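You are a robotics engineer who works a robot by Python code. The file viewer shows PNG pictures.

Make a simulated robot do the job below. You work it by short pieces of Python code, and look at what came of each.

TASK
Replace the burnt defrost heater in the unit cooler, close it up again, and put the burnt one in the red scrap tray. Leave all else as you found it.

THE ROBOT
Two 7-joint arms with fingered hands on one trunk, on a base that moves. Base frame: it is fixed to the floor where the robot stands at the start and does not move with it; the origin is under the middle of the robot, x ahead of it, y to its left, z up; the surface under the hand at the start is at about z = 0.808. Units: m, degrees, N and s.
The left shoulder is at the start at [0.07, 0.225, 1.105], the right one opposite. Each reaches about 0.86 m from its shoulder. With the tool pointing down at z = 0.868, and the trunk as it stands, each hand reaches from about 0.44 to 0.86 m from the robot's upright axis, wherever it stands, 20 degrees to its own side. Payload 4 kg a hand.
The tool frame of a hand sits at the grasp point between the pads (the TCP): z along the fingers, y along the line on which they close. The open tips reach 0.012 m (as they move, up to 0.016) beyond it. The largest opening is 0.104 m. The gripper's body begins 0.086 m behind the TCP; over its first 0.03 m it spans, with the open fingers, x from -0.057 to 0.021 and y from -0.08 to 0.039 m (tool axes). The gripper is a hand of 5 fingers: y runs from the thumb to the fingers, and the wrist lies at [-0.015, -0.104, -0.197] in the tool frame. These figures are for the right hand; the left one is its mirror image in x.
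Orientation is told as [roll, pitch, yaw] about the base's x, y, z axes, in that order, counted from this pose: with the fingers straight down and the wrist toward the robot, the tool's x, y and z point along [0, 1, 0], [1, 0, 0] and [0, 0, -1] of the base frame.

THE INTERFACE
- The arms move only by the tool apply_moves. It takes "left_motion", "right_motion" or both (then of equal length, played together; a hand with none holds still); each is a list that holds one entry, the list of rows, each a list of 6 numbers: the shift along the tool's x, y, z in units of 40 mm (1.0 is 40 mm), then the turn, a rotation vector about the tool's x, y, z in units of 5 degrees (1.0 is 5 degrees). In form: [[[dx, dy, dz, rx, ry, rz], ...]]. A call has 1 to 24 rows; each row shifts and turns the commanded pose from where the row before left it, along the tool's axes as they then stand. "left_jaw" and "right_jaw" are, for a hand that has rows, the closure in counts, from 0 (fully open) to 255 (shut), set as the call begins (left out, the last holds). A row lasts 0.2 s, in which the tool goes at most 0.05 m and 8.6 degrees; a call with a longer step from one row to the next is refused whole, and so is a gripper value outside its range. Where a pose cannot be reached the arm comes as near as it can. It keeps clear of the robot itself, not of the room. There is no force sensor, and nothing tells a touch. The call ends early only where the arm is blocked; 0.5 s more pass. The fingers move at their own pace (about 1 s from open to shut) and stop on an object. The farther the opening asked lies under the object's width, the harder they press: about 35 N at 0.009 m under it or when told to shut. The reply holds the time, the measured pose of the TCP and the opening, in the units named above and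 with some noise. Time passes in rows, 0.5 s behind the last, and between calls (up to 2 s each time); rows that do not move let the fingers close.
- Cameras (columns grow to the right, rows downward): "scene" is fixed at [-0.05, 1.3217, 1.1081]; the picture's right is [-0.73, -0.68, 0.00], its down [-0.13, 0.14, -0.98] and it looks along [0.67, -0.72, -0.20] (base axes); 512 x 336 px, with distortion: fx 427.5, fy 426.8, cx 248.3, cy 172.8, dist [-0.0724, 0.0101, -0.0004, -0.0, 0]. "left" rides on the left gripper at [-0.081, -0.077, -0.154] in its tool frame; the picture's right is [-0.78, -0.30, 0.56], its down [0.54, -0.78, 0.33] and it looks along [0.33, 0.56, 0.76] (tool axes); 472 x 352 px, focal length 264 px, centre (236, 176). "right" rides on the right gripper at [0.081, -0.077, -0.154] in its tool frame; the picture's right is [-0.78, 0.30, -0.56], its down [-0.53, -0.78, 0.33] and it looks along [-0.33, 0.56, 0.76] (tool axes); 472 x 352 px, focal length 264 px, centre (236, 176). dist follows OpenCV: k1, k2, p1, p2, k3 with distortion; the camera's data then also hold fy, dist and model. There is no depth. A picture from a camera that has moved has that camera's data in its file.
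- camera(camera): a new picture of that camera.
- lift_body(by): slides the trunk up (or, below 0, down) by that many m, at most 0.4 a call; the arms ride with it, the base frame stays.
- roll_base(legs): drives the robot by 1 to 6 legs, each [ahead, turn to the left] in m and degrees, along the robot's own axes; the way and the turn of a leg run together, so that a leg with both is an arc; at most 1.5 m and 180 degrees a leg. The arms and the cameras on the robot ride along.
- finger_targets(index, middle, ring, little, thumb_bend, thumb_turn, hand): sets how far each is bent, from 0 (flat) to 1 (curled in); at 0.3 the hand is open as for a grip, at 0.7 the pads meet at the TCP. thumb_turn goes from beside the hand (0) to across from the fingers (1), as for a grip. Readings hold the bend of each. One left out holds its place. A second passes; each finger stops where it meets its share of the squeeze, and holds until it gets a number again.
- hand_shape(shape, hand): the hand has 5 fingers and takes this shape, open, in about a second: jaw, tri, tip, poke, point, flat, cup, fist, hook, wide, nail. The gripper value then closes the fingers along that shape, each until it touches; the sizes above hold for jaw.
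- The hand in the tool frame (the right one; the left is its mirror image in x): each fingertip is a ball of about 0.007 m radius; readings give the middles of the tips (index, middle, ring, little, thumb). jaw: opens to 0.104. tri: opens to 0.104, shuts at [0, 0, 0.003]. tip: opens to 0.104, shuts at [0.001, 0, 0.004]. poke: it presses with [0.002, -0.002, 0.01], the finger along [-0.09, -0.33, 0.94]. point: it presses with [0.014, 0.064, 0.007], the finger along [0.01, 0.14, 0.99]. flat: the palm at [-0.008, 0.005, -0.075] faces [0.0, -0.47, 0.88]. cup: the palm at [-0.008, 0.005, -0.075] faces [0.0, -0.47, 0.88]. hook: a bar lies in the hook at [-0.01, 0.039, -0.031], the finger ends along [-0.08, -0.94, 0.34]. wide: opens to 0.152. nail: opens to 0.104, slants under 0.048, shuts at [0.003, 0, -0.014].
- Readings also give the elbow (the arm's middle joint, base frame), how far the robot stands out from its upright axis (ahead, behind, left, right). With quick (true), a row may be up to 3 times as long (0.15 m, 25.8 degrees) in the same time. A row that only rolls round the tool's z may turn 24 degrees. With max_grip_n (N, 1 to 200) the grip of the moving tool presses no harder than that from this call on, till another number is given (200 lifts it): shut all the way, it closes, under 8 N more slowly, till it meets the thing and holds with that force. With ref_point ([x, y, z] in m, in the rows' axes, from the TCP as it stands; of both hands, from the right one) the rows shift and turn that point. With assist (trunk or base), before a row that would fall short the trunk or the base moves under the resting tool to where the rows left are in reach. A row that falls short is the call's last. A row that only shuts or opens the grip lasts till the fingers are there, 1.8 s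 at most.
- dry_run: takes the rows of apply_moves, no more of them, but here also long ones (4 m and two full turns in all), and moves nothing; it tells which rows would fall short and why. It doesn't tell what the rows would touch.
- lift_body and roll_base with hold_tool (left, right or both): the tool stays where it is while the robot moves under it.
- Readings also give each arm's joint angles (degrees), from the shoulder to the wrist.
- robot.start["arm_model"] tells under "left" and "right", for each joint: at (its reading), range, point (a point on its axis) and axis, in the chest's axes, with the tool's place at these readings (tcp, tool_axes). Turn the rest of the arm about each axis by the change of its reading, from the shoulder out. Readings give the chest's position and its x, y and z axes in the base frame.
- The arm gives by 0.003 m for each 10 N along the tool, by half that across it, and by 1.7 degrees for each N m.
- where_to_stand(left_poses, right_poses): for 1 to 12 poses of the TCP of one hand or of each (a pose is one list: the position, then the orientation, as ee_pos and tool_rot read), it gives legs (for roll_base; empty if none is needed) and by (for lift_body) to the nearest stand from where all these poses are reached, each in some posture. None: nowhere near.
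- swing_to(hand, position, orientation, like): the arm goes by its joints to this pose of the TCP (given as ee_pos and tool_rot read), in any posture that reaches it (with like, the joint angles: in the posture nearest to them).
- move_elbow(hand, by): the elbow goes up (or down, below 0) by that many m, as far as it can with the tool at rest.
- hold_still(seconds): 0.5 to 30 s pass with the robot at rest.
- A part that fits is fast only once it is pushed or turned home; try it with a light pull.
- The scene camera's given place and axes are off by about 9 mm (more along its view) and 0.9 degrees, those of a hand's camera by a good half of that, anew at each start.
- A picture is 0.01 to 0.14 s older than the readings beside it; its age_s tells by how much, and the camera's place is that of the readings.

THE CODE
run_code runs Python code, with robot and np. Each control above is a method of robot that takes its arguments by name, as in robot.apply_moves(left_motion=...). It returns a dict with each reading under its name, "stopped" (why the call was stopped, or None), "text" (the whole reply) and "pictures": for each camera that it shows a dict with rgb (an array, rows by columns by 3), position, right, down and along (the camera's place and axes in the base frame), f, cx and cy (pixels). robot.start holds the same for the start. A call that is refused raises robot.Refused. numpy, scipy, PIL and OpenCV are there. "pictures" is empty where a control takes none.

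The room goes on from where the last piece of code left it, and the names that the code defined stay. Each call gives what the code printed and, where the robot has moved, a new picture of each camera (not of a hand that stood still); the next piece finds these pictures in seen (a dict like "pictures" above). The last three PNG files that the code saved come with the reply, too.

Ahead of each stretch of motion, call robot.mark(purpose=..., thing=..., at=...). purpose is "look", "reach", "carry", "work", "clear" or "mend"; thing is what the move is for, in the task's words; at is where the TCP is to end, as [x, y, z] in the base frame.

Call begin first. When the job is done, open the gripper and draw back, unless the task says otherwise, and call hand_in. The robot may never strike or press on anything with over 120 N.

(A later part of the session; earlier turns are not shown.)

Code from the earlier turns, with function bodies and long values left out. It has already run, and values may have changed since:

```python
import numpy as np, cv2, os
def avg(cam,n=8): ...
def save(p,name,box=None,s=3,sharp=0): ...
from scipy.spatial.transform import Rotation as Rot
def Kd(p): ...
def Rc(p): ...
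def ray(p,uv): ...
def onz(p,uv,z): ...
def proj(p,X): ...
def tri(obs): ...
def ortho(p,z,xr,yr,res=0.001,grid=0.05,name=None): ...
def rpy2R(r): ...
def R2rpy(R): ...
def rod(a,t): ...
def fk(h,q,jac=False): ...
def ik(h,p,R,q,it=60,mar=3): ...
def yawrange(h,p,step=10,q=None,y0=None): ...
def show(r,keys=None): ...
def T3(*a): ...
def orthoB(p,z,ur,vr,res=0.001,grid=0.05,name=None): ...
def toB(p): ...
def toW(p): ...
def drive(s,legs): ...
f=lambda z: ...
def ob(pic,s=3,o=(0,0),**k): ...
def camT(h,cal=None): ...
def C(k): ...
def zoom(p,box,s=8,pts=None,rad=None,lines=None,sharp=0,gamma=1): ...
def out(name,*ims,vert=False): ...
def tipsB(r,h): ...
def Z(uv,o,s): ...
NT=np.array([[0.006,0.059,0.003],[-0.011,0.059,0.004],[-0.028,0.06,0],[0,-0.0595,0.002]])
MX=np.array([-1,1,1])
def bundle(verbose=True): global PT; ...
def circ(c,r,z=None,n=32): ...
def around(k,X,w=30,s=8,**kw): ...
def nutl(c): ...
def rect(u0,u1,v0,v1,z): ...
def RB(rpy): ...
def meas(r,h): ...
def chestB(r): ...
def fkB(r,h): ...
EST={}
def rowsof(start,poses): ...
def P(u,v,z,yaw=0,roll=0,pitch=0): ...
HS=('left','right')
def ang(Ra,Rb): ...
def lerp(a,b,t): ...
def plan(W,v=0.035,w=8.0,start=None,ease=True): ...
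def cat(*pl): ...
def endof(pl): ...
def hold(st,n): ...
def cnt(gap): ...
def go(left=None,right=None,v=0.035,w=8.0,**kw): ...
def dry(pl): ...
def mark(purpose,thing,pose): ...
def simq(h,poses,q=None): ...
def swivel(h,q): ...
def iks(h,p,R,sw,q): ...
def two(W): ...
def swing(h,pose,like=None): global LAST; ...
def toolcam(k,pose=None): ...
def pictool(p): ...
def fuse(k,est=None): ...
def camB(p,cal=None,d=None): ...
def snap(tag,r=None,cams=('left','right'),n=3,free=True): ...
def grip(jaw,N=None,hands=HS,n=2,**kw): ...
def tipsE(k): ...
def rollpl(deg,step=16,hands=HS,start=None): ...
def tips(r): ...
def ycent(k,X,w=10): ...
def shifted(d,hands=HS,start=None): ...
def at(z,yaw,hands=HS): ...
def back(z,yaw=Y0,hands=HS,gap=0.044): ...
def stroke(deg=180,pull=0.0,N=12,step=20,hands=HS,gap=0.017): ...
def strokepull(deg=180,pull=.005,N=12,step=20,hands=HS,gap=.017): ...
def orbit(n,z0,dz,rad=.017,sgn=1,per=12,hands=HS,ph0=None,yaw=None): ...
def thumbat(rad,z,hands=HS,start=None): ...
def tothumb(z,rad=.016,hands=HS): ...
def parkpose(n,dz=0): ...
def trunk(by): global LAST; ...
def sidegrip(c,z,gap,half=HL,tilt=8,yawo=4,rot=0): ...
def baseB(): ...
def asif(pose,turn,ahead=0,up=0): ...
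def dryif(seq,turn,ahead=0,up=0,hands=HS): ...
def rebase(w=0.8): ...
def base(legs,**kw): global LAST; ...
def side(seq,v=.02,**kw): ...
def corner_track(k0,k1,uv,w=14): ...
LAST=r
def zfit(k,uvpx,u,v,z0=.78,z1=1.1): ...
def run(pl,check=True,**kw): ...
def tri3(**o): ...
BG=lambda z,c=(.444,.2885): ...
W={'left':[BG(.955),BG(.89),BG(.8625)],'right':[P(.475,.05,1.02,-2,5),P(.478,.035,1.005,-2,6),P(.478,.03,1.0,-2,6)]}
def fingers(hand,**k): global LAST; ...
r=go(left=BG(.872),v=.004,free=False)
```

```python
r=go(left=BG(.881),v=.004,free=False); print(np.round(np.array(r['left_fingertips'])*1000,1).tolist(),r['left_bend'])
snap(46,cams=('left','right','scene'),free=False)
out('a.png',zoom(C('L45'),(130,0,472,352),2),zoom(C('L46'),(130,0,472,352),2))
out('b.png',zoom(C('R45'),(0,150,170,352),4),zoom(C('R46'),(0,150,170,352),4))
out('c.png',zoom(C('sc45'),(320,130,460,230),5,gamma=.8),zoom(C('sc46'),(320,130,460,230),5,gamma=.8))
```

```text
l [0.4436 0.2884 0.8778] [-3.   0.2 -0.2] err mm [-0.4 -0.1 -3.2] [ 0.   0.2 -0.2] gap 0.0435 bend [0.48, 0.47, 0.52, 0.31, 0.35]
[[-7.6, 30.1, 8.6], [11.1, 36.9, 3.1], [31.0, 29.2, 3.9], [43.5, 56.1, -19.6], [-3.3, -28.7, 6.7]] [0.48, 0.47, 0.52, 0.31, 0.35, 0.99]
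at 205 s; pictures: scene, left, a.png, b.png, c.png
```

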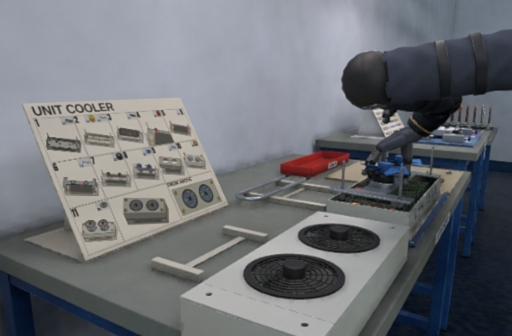

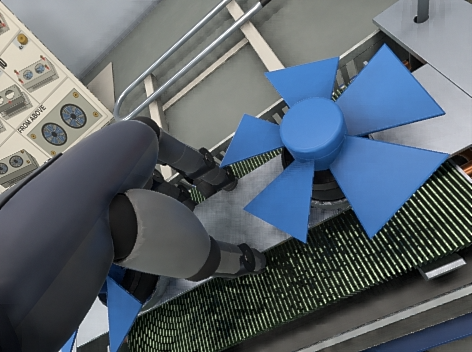

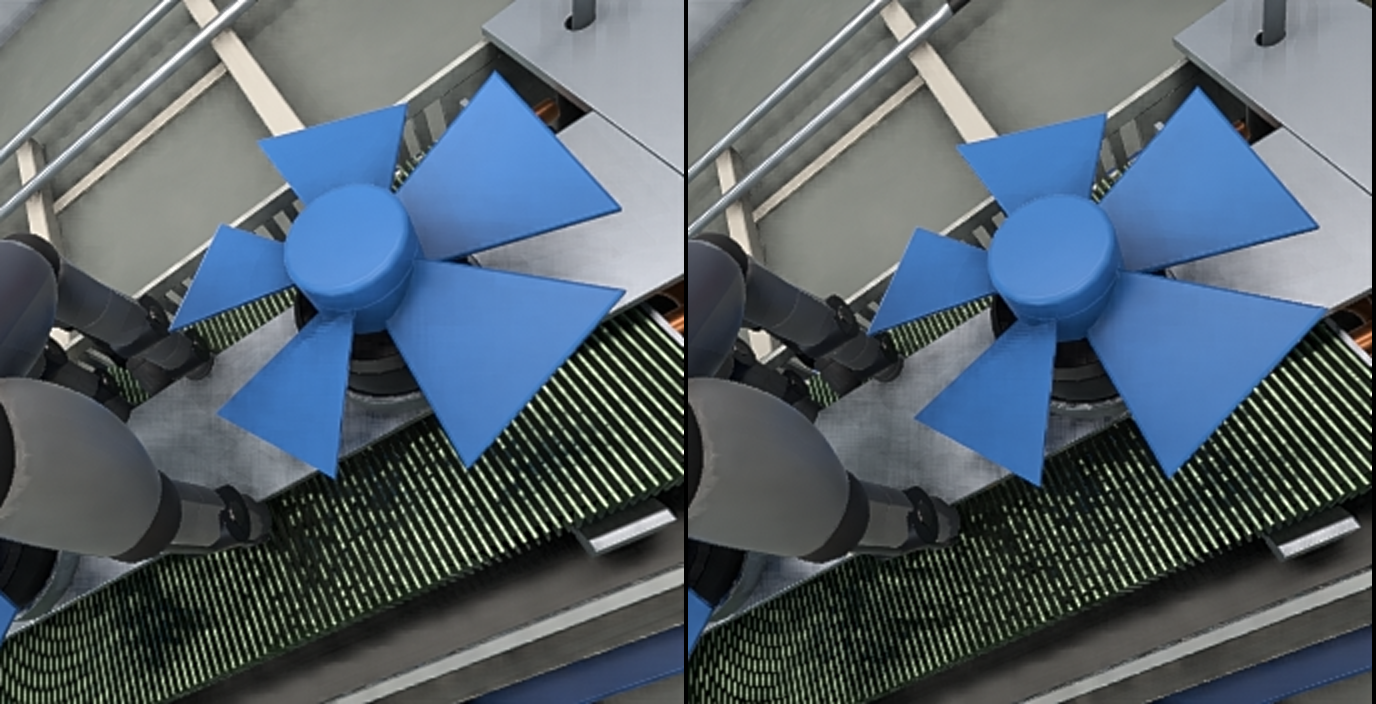

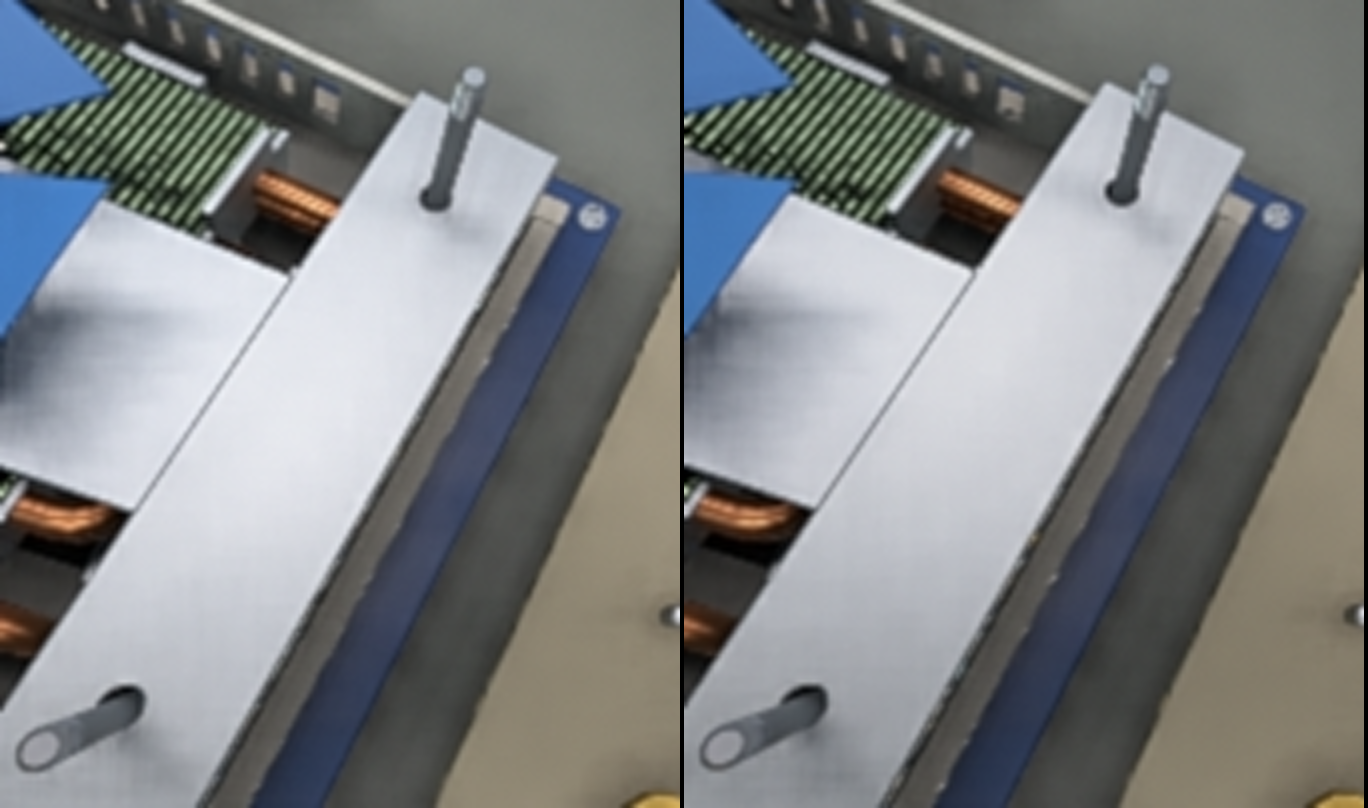

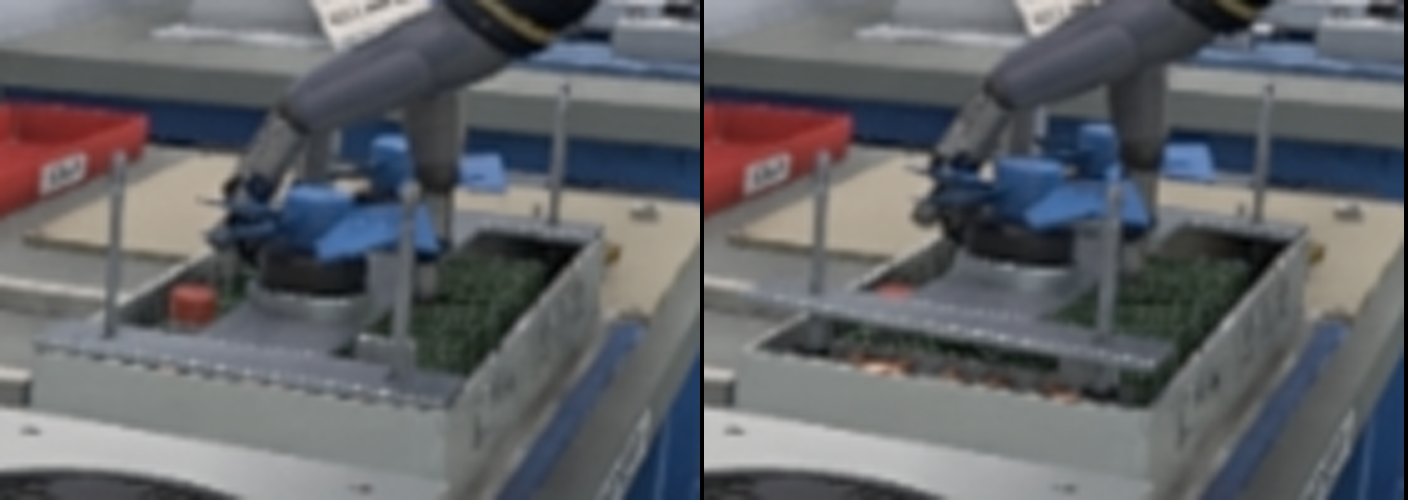

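```python
BG=lambda z,roll=-3,c=(.444,.2885),yaw=0,pitch=0: P(c[0],c[1],z,yaw,roll,pitch)
r=go(left=BG(.891,-6),v=.004,w=1,free=False); print(np.round(np.array(r['left_fingertips'])*1000,1).tolist(),r['left_bend'])
snap(47,cams=('left','right','scene'),free=False)
out('a.png',zoom(C('L46'),(130,0,472,352),2),zoom(C('L47'),(130,0,472,352),2))
out('b.png',zoom(C('R46'),(0,150,170,352),4),zoom(C('R47'),(0,150,170,352),4))
out('c.png',zoom(C('sc47'),(320,130,460,230),9,gamma=.8))
```

```text
l [0.4432 0.2881 0.8881] [-5.8  0.3  0. ] err mm [-0.8 -0.4 -2.9] [ 0.2  0.3 -0. ] gap 0.0435 bend [0.48, 0.47, 0.53, 0.31, 0.67]
[[-7.6, 30.1, 8.6], [11.1, 36.9, 3.1], [30.0, 27.8, 3.1], [43.5, 56.1, -19.6], [-3.3, -28.7, 6.7]] [0.48, 0.47, 0.53, 0.31, 0.67, 0.99]
at 208 s; pictures: scene, left, a.png, b.png, c.png
```

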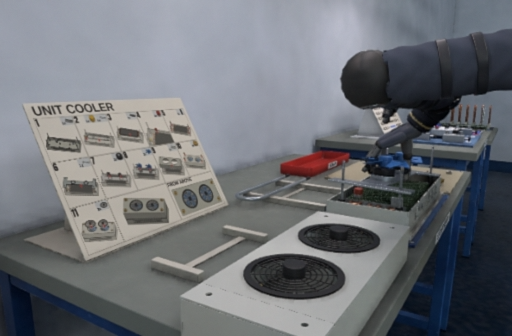

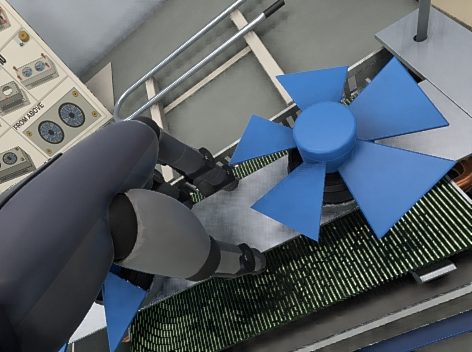

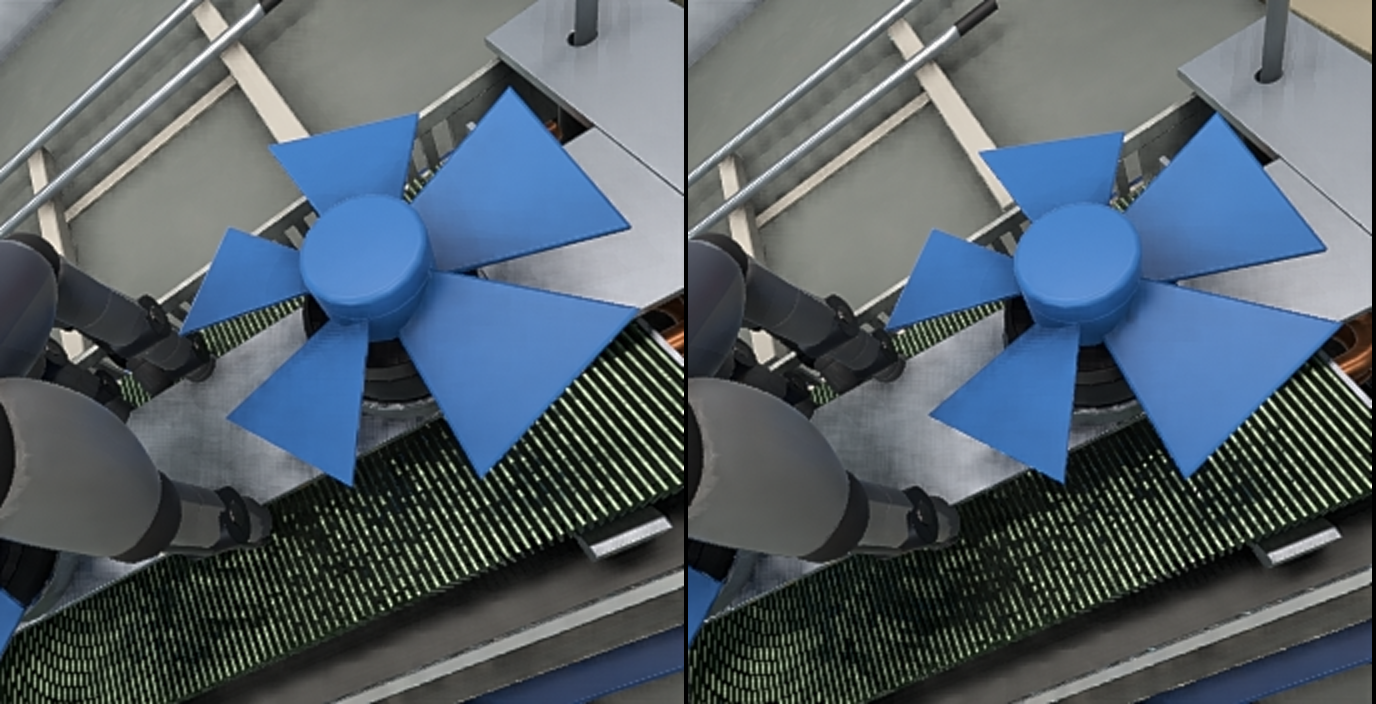

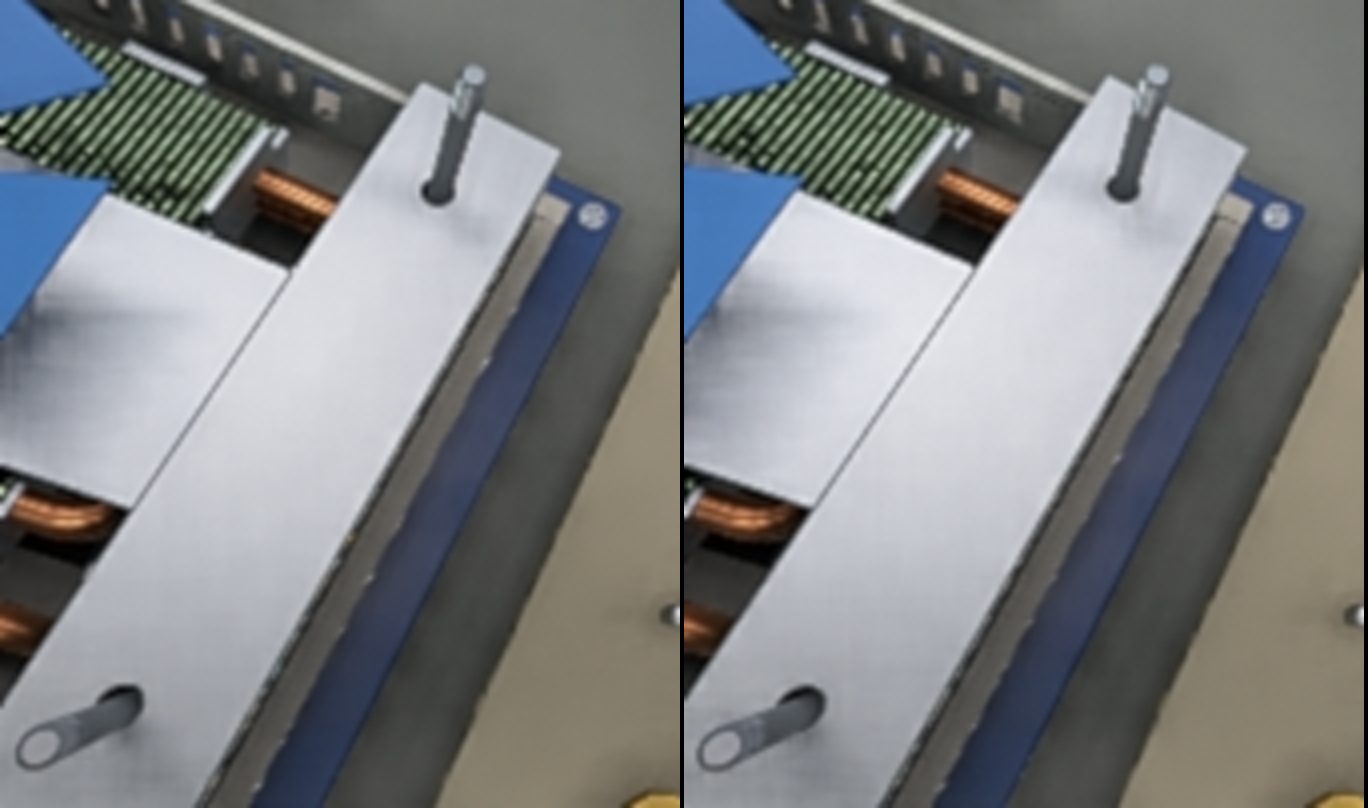

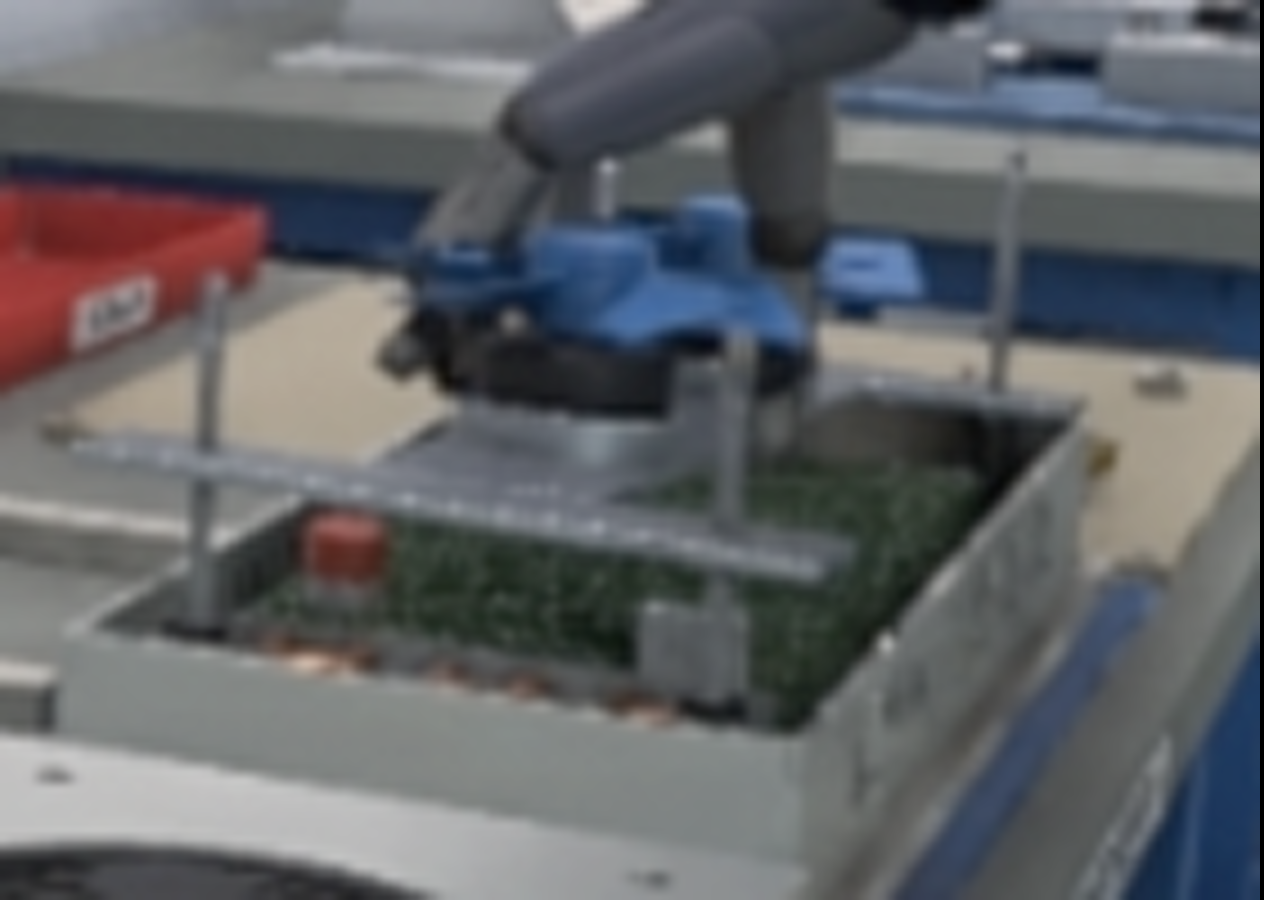

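```python
mark('mend','fan bridge with its fans',BG(.891,-6))
r=fingers('left',ring=.505)
snap(48,cams=('left','right','scene'),free=False)
def ends(k):
    pass
out('a.png',zoom(C('L47'),(130,0,472,352),2),zoom(C('L48'),(130,0,472,352),2))
out('b.png',zoom(C('R47'),(0,150,170,352),4),zoom(C('R48'),(0,150,170,352),4))
out('c.png',zoom(C('sc48'),(320,130,460,230),9,gamma=.8))
```

```text
None [0.4432 0.2876 0.8884] gap 0.0435 [0.47, 0.5, 0.49, 0.31, 0.34, 0.99] [[-7.6, 30.1, 8.6], [12.2, 33.9, 2.8], [30.8, 32.0, 4.4], [43.5, 56.1, -19.6], [-1.7, -28.8, 7.3]]
at 210 s; pictures: scene, a.png, b.png, c.png
```

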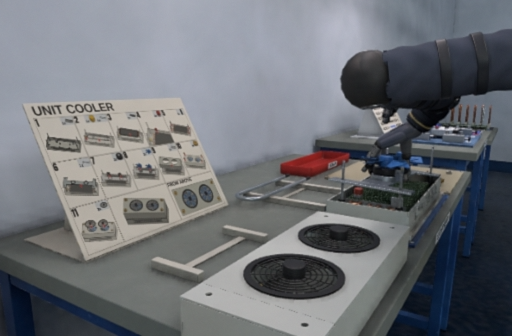

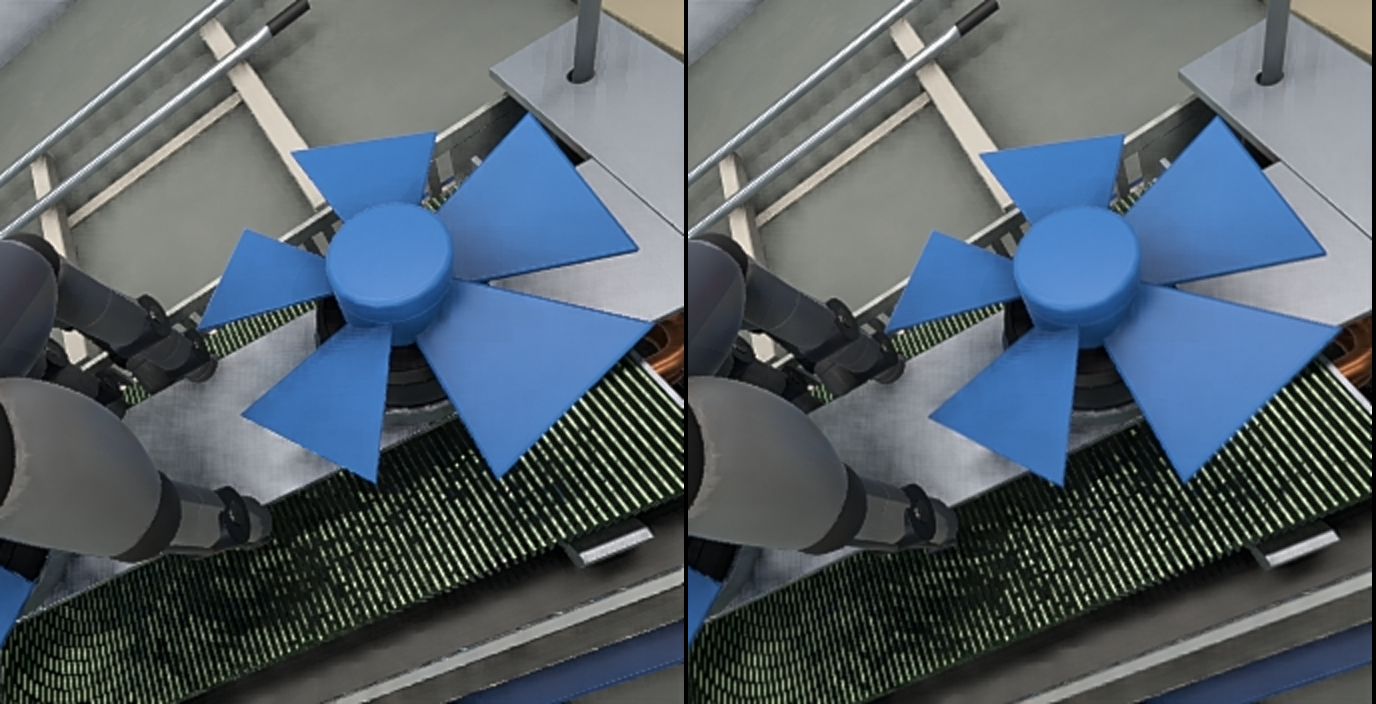

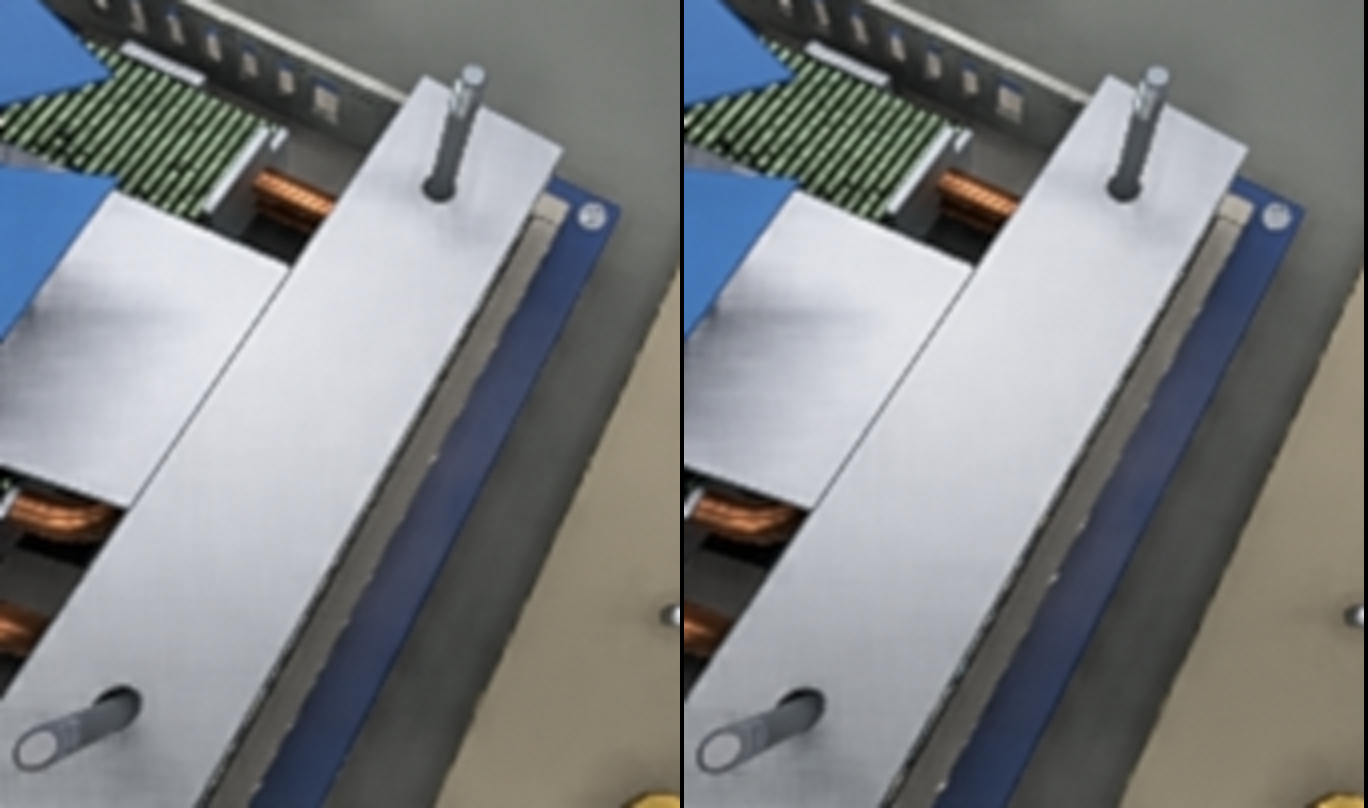

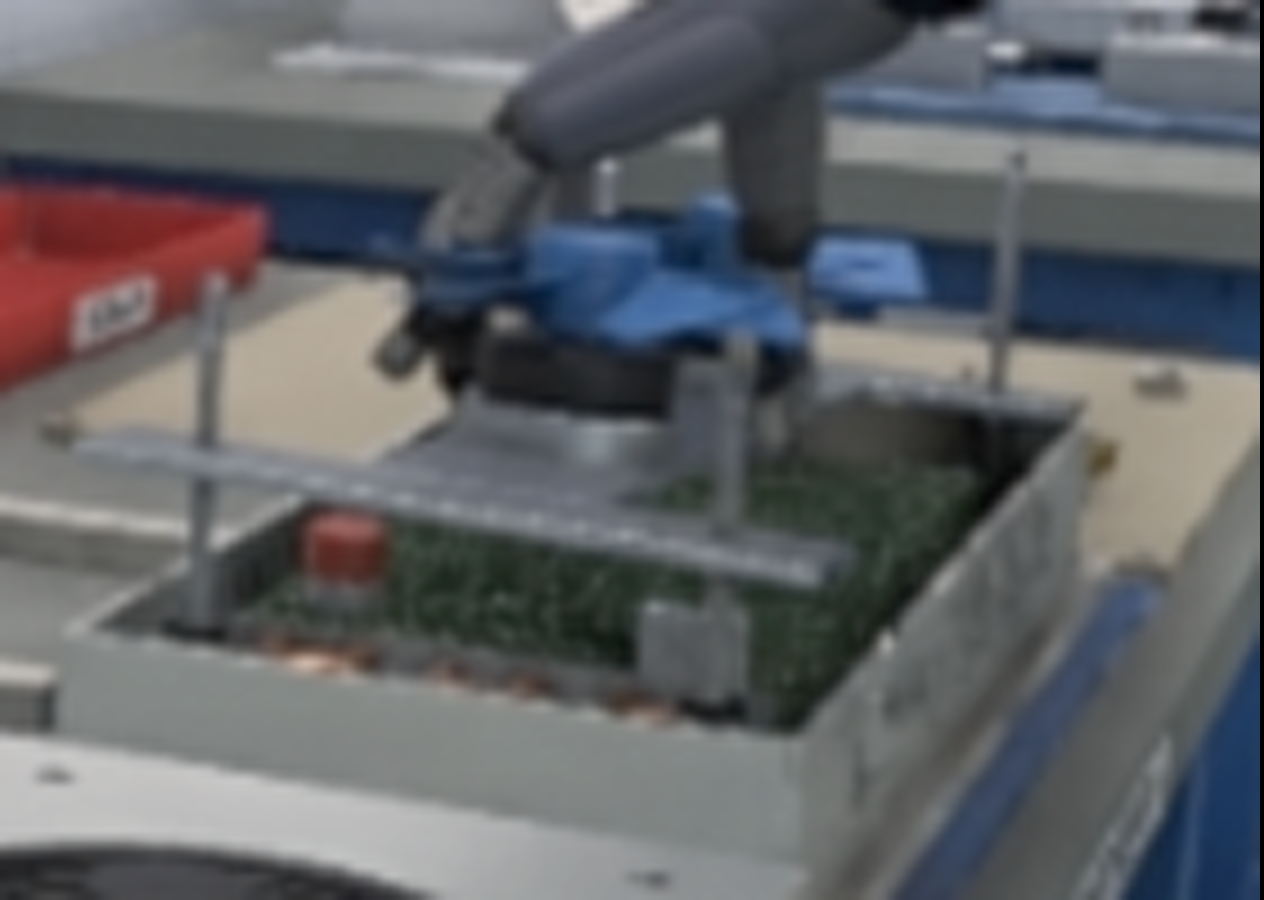

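```python
STUD={'FR':np.array([.5041,.1146]),'NR':np.array([.3842,.1146]),'FL':np.array([.5041,.4708]),'NL':np.array([.3838,.4709])}
def studl(n,z,r=.004): return [circ(np.r_[STUD[n],z],r)]
ims=[]
for k in ('R43','R44','R46','R48'):
    ims.append(np.vstack([around(k,np.r_[STUD['FR'],.864],11,15,gamma=.7),around(k,np.r_[STUD['NR'],.864],11,15,gamma=.7)]))
out('a.png',*ims)
out('b.png',*[around(k,np.r_[STUD['FR'],.864],16,11,gamma=.6) for k in ('L43','L44','L46','L48')])
```

```text
at 210 s; pictures: a.png, b.png
```

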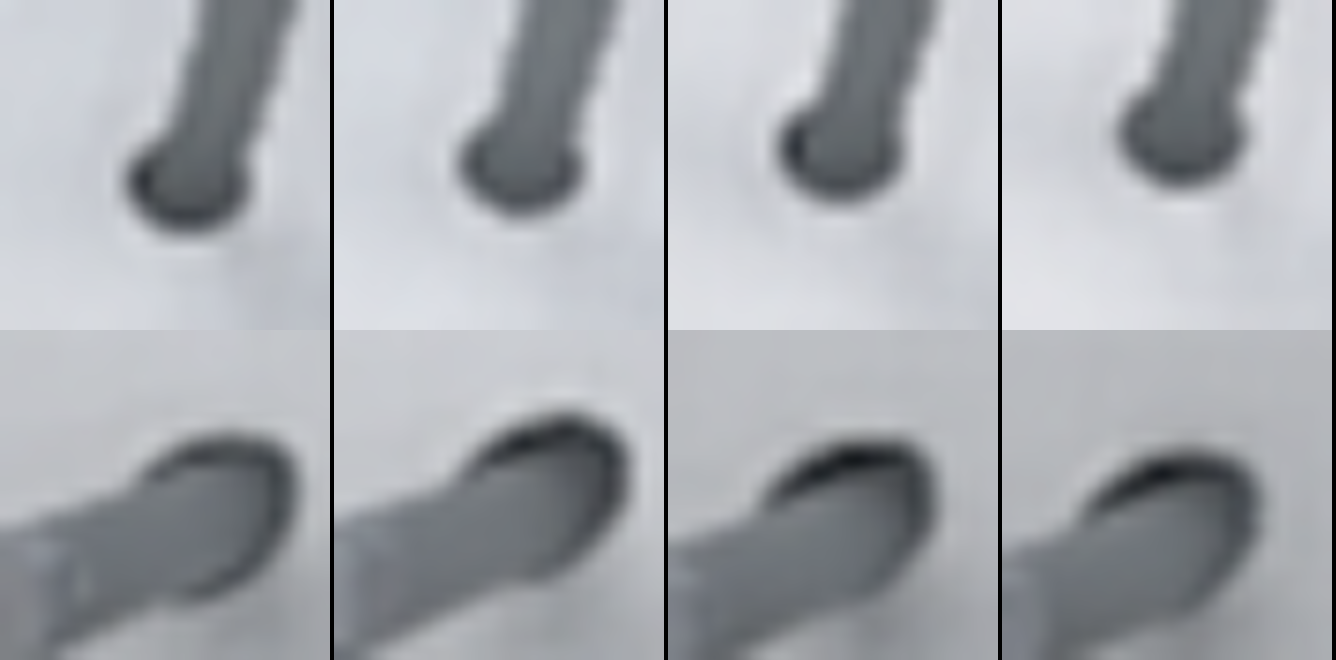

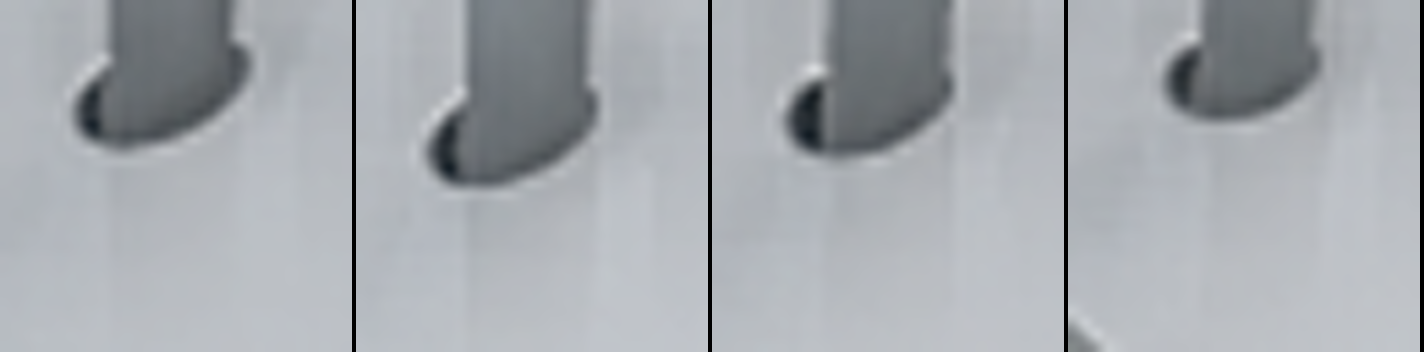

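```python
mark('mend','fan bridge with its fans',BG(.8675))
r=go(left=[BG(.879,-4,(.4435,.288)),BG(.8675,-3,(.4435,.288))],v=.005,w=1.5,free=False)
snap(49,cams=('left','right','scene'),free=False)
out('c.png',zoom(C('sc49'),(320,130,460,230),6,gamma=.8))
def cradle(c,z,gap,tilt=18,yawo=4,rot=0,half=.199): return sidegrip(c,z,gap,half,tilt,yawo,rot)
BC=np.array([.4440,.2928]); BP=np.array([.635,.2928])
g=cradle(BC,.8595,0)
for h in HS: print(h,g[h][0],[np.round(g[h][0]+g[h][1]@(t*(MX if h=='left' else 1)),4) for t in NT])
seq=[cradle(BC,.98,.012),cradle(BC,.8595,.008),cradle(BC,.8595,-.006),cradle(BC,.97,-.006),cradle(BP,.97,-.006),cradle(BP,.812,-.006)]
for t,ah,up in ((0,0,0),(0,0,.08),(0,0,.14),(-5,-.05,.0),(-5,-.05,.06)): print('up',up,end=' '); dryif(seq,t,ah,up)
```

```text
l [0.4448 0.289  0.8685] [-3.4  0.6  0.4] err mm [1.3 1.  1. ] [-0.4  0.6  0.4] gap 0.0439 bend [0.48, 0.51, 0.49, 0.31, 0.32]
left [0.4437 0.503  0.8612] [array([0.5031, 0.5005, 0.8602]), array([0.502 , 0.5163, 0.854 ]), array([0.5017, 0.5338, 0.8526]), array([0.3844, 0.4982, 0.8593])]
right [0.4437 0.0826 0.8612] [array([0.5031, 0.0851, 0.8602]), array([0.502 , 0.0693, 0.854 ]), array([0.5017, 0.0518, 0.8526]), array([0.3844, 0.0874, 0.8593])]
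up 0 turn 0 ahead 0: right hand would fall short: row 4, 5, 6, 10 (row 4: joint 4 at its end (1 is at the shoulder); short by 0.012 m and 2.0 degrees; another posture of the arm reaches the last pose; with assist the robot looks for a place from which the rows are in reach)
up 0.08 turn 0 ahead 0: right hand would fall short: row 3, 4, 5 (row 3: joint 4 at its end (1 is at the shoulder); short by 0.01 m and 1.0 degrees; another posture of the arm reaches the last pose; with assist the robot looks for a place from which the rows are in reach)
up 0.14 turn 0 ahead 0: every row is in reach
up 0.0 turn -5 ahead -0.05: every row is in reach
up 0.06 turn -5 ahead -0.05: every row is in reach
at 213 s; pictures: scene, left, c.png
```

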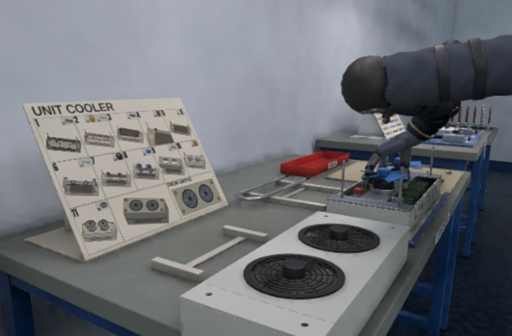

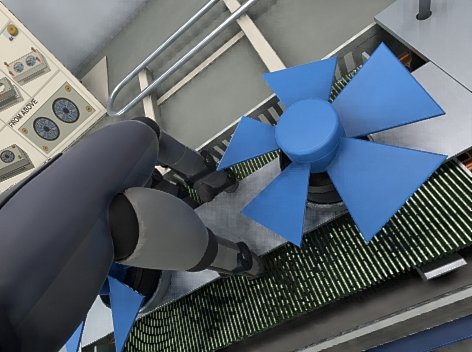

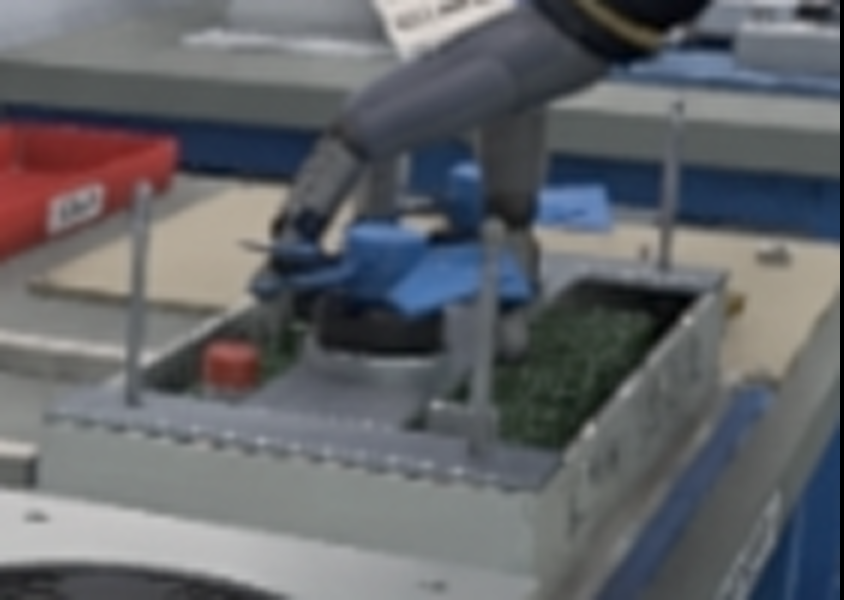

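```python
mark('clear','fan bridge',BG(1.005))
r=grip(0,hands=('left',),n=1)
r=trunk(0.14); rebase(.5)
mark('reach','fan bridge: both ends',cradle(BC,.8595,.008)['right'])
g=cradle(BC,.99,.014)
r=run(plan({h:[g[h]] for h in HS},v=.035))
def shape(s,hands=HS):
    global LAST
    for h in hands:
        r=robot.hand_shape(shape=s,hand=h); LAST=r; print(h,r[h+'_bend'],np.round(np.array(r[h+'_fingertips'])*1000,1).tolist())
shape('tip'); show(LAST)
snap(50,cams=('left','right','scene'))
out('a.png',zoom(C('L50'),(0,0,472,352),3));out('c.png',zoom(C('sc50'),(290,60,480,230),6,gamma=.8))
```

```text
l [0.4434 0.2875 0.866 ] [-3.3  0.4  0.3] err mm [-0.1 -0.5 -1.5] [-0.3  0.4  0.3] gap 0.0606 bend [0.46, 0.5, 0.48, 0.31, 0.32]
l [0.4439 0.2876 1.004 ] err [ 0.4 -0.4 -3.5]
r [0.4807 0.0307 1.1399] err [ 2.4  0.8 -0.5]
chest 1.1537 -> 1.2927 None
l [0.4448 0.5181 0.9923] [-17.7   0.2   4.1] err mm [1.1 1.1 0.6] [0.3 0.2 0.1] gap 0.099 bend [0.3, 0.3, 0.3, 0.31, 0.33]
r [0.443  0.0687 0.9909] [18.   0.1 -3.6] err mm [-0.8  0.1 -0.8] [0.  0.1 0.4] gap 0.0955 bend [0.31, 0.3, 0.3, 0.31, 0.34]
left [0.3, 0.9, 0.93, 0.92, 0.34, 0.97] [[0.5, 57.9, 2.9], [8.7, -2.2, -41.7], [25.3, -7.8, -53.3], [36.8, -8.2, -55.9], [0.3, -58.5, 2.5]]
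right [0.31, 0.9, 0.92, 0.93, 0.34, 0.97] [[0.1, 58.1, 2.4], [-8.9, -2.9, -42.2], [-25.3, -7.8, -48.8], [-37.1, -8.9, -55.7], [0.0, -60.0, 0.3]]
stopped: None t 219.5
left [0.3391 0.5925 0.9925] [-17.6, 0.1, 15.0] gap 0.0992 bend [0.3, 0.93, 0.95, 0.96, 0.33, 0.97] q [80.6, 68.7, -108.0, 137.6, 29.3, -52.7, 94.7]
right [0.4221 0.1511 0.9914] [17.8, 0.1, 7.1] gap 0.0924 bend [0.31, 0.9, 0.92, 0.93, 0.34, 0.97] q [77.7, 93.0, -109.4, 142.2, -152.9, 44.1, -90.1]
base [-0.0148, 0.3094, 16.4] chest [-0.0113, 0.3123, 1.2927]
at 220 s; pictures: scene, right, left, a.png, c.png
```

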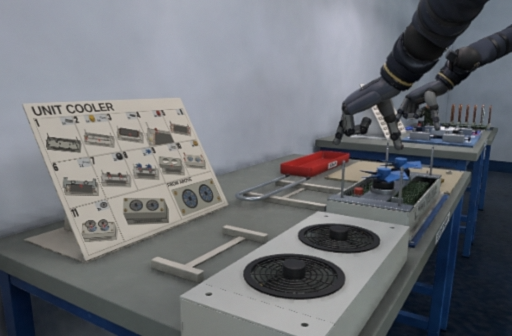

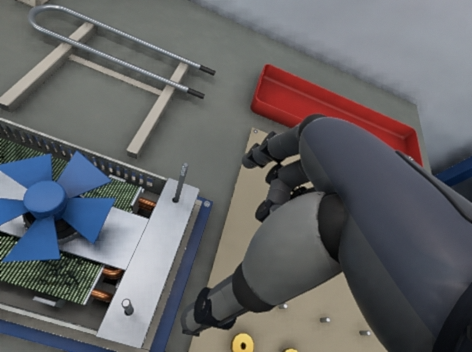

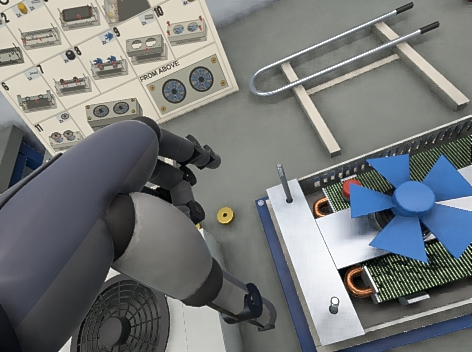

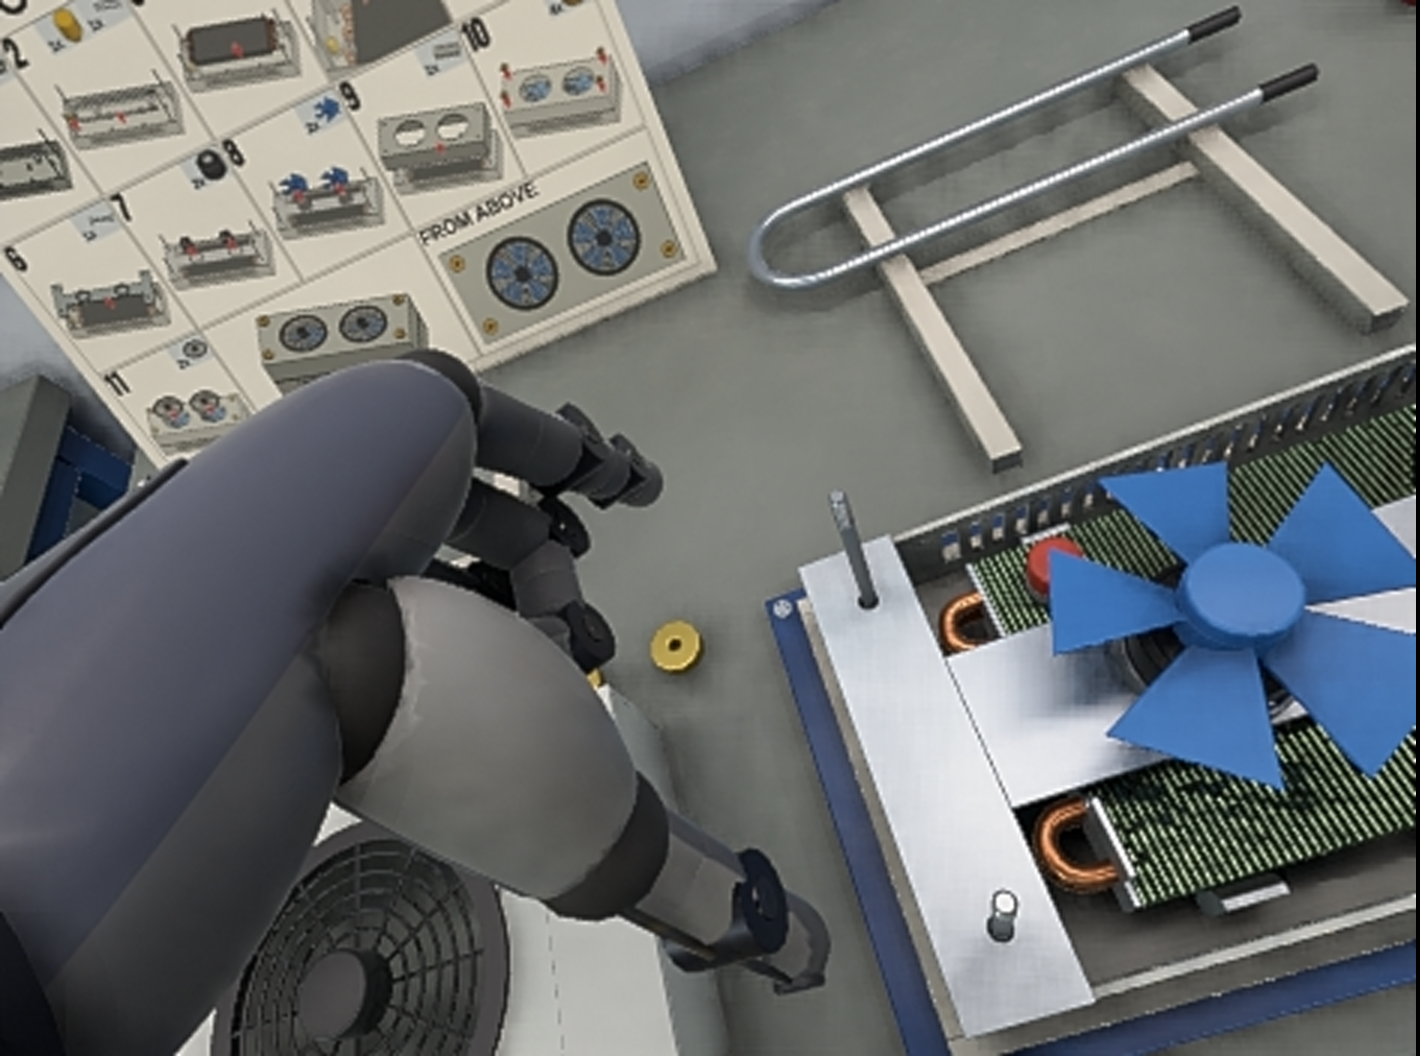

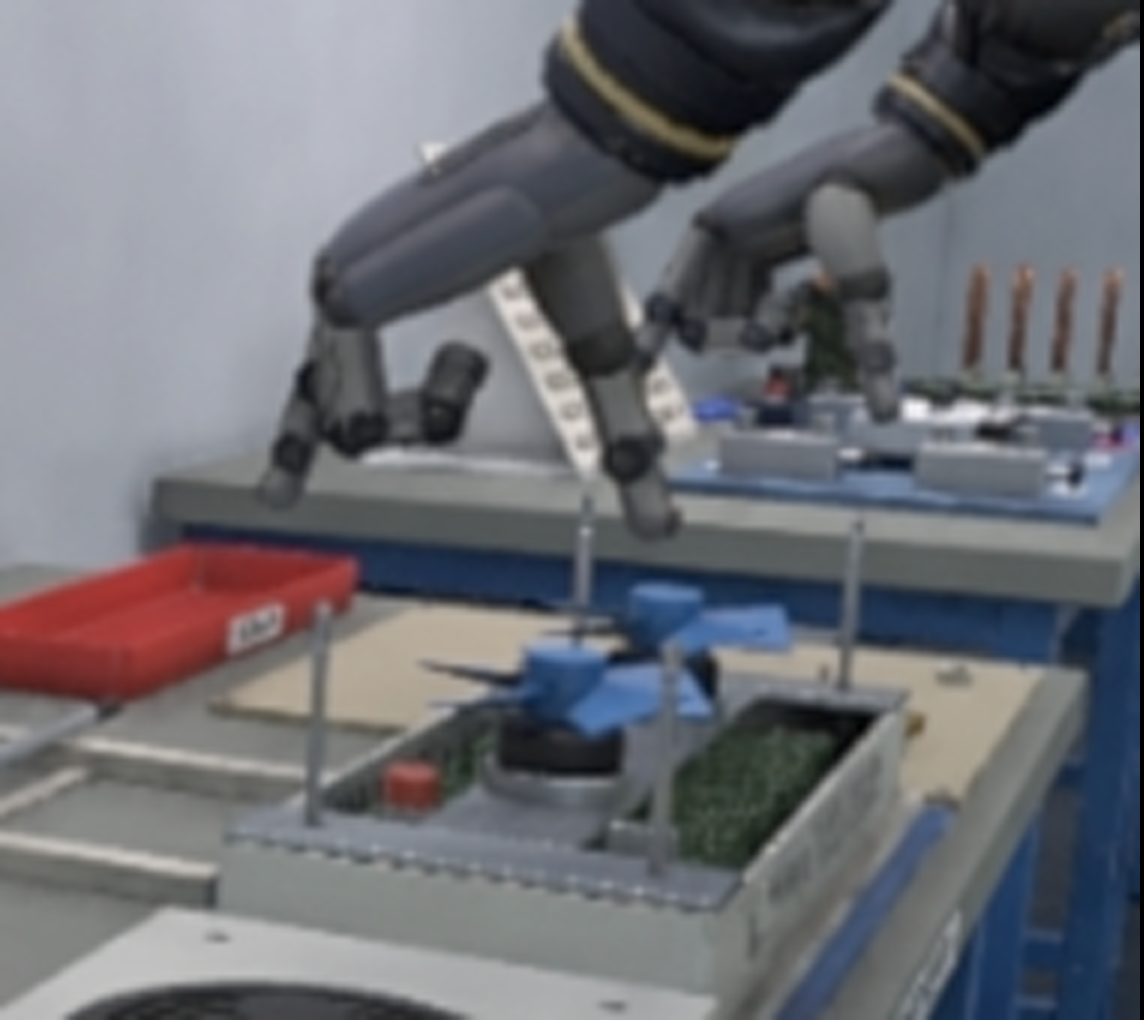

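```python
def cradle(c,z,gap,tilt=24,yawo=.7,rot=0,half=.199,dz=(0,0),pitch=0):
    o={}; Rz=Rot.from_euler('z',rot,degrees=True).as_matrix()
    for i,(h,s) in enumerate((('left',1),('right',-1))):
        R=Rz@Rot.from_euler('y',pitch,degrees=True).as_matrix()@RB([-s*tilt,0,s*yawo]); mid=np.array([0,-.0005,.0024])
        o[h]=(np.r_[c,z+dz[i]]+Rz@np.array([0,s*(half+.007+gap),0])-R@mid,R)
    return o
for k,uvs in (('L50',dict(FL=(799,568),NL=(967,1036),hF=(868,601),hN=(1001,930))),('R50',dict(FR=(199*3+1,186*3+1),NR=(141*3+1,347*3+1)))):
    for n,uv in uvs.items(): print(k,n,onz(C(k),Z(uv,(0,0),3),.863))
r=side([cradle(BC,.89,.011),cradle(BC,.8595,.007)],v=[.025,.012]); tips(r)
snap(51,cams=('left','right','scene'))
def platel(c,z,rot=0,tilt=0):
    Rz=Rot.from_euler('xz',[tilt,rot],degrees=True).as_matrix(); T=lambda X:np.array(X)@Rz.T+np.r_[c,z]
    L=[T([[-.085,s*.199,0],[.085,s*.199,0],[.085,s*.160,0],[-.085,s*.160,0],[-.085,s*.199,0]]) for s in (1,-1)]
    return L+[T(circ([a*.06,s*.1781,0],.0035,n=16)) for a in (1,-1) for s in (1,-1)]
out('a.png',zoom(C('L51'),(170,60,400,352),3,lines=platel(BC,.863),pts=tipsE('L51')[[0,4]],rad=.007),zoom(C('R51'),(70,60,300,352),3,lines=platel(BC,.863),pts=tipsE('R51')[[0,4]],rad=.007))
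out('c.png',zoom(C('sc51'),(315,140,435,230),10,gamma=.8,pts=tipsE('L51')[[0,4]],rad=.007))
print(tipsE('L51')[[0,4]],tipsE('R51')[[0,4]])
```

```text
L50 FL [0.5288 0.4931 0.863 ]
L50 NL [0.3586 0.4925 0.863 ]
L50 hF [0.504  0.4716 0.863 ]
L50 hN [0.3825 0.4712 0.863 ]
R50 FR [0.5325 0.0951 0.863 ]
R50 NR [0.3592 0.0926 0.863 ]
l [0.4431 0.5076 0.8614] [-24.    0.    0.5] err mm [-1.4  0.8 -0.3] [-0.   0.  -0.2] gap 0.0992 bend [0.3, 0.93, 0.95, 0.96, 0.33]
r [0.4469 0.079  0.8622] [24.   0.3 -0.7] err mm [2.4 0.2 0.5] [ 0.   0.3 -0. ] gap 0.0924 bend [0.31, 0.93, 0.95, 0.96, 0.34]
   l tips mm [[-0.2, 58.6, 2.7], [8.4, -3.7, -46.8], [0.3, -58.5, 2.5]]
   r tips mm [[0.1, 58.1, 2.4], [-8.9, -2.2, -47.4], [0.0, -60.0, 0.3]]
[[0.5021 0.5066 0.8591]
 [0.385  0.5061 0.8592]] [[0.5036 0.0793 0.8595]
 [0.3855 0.0799 0.8618]]
at 227 s; pictures: scene, right, left, a.png, c.png
```

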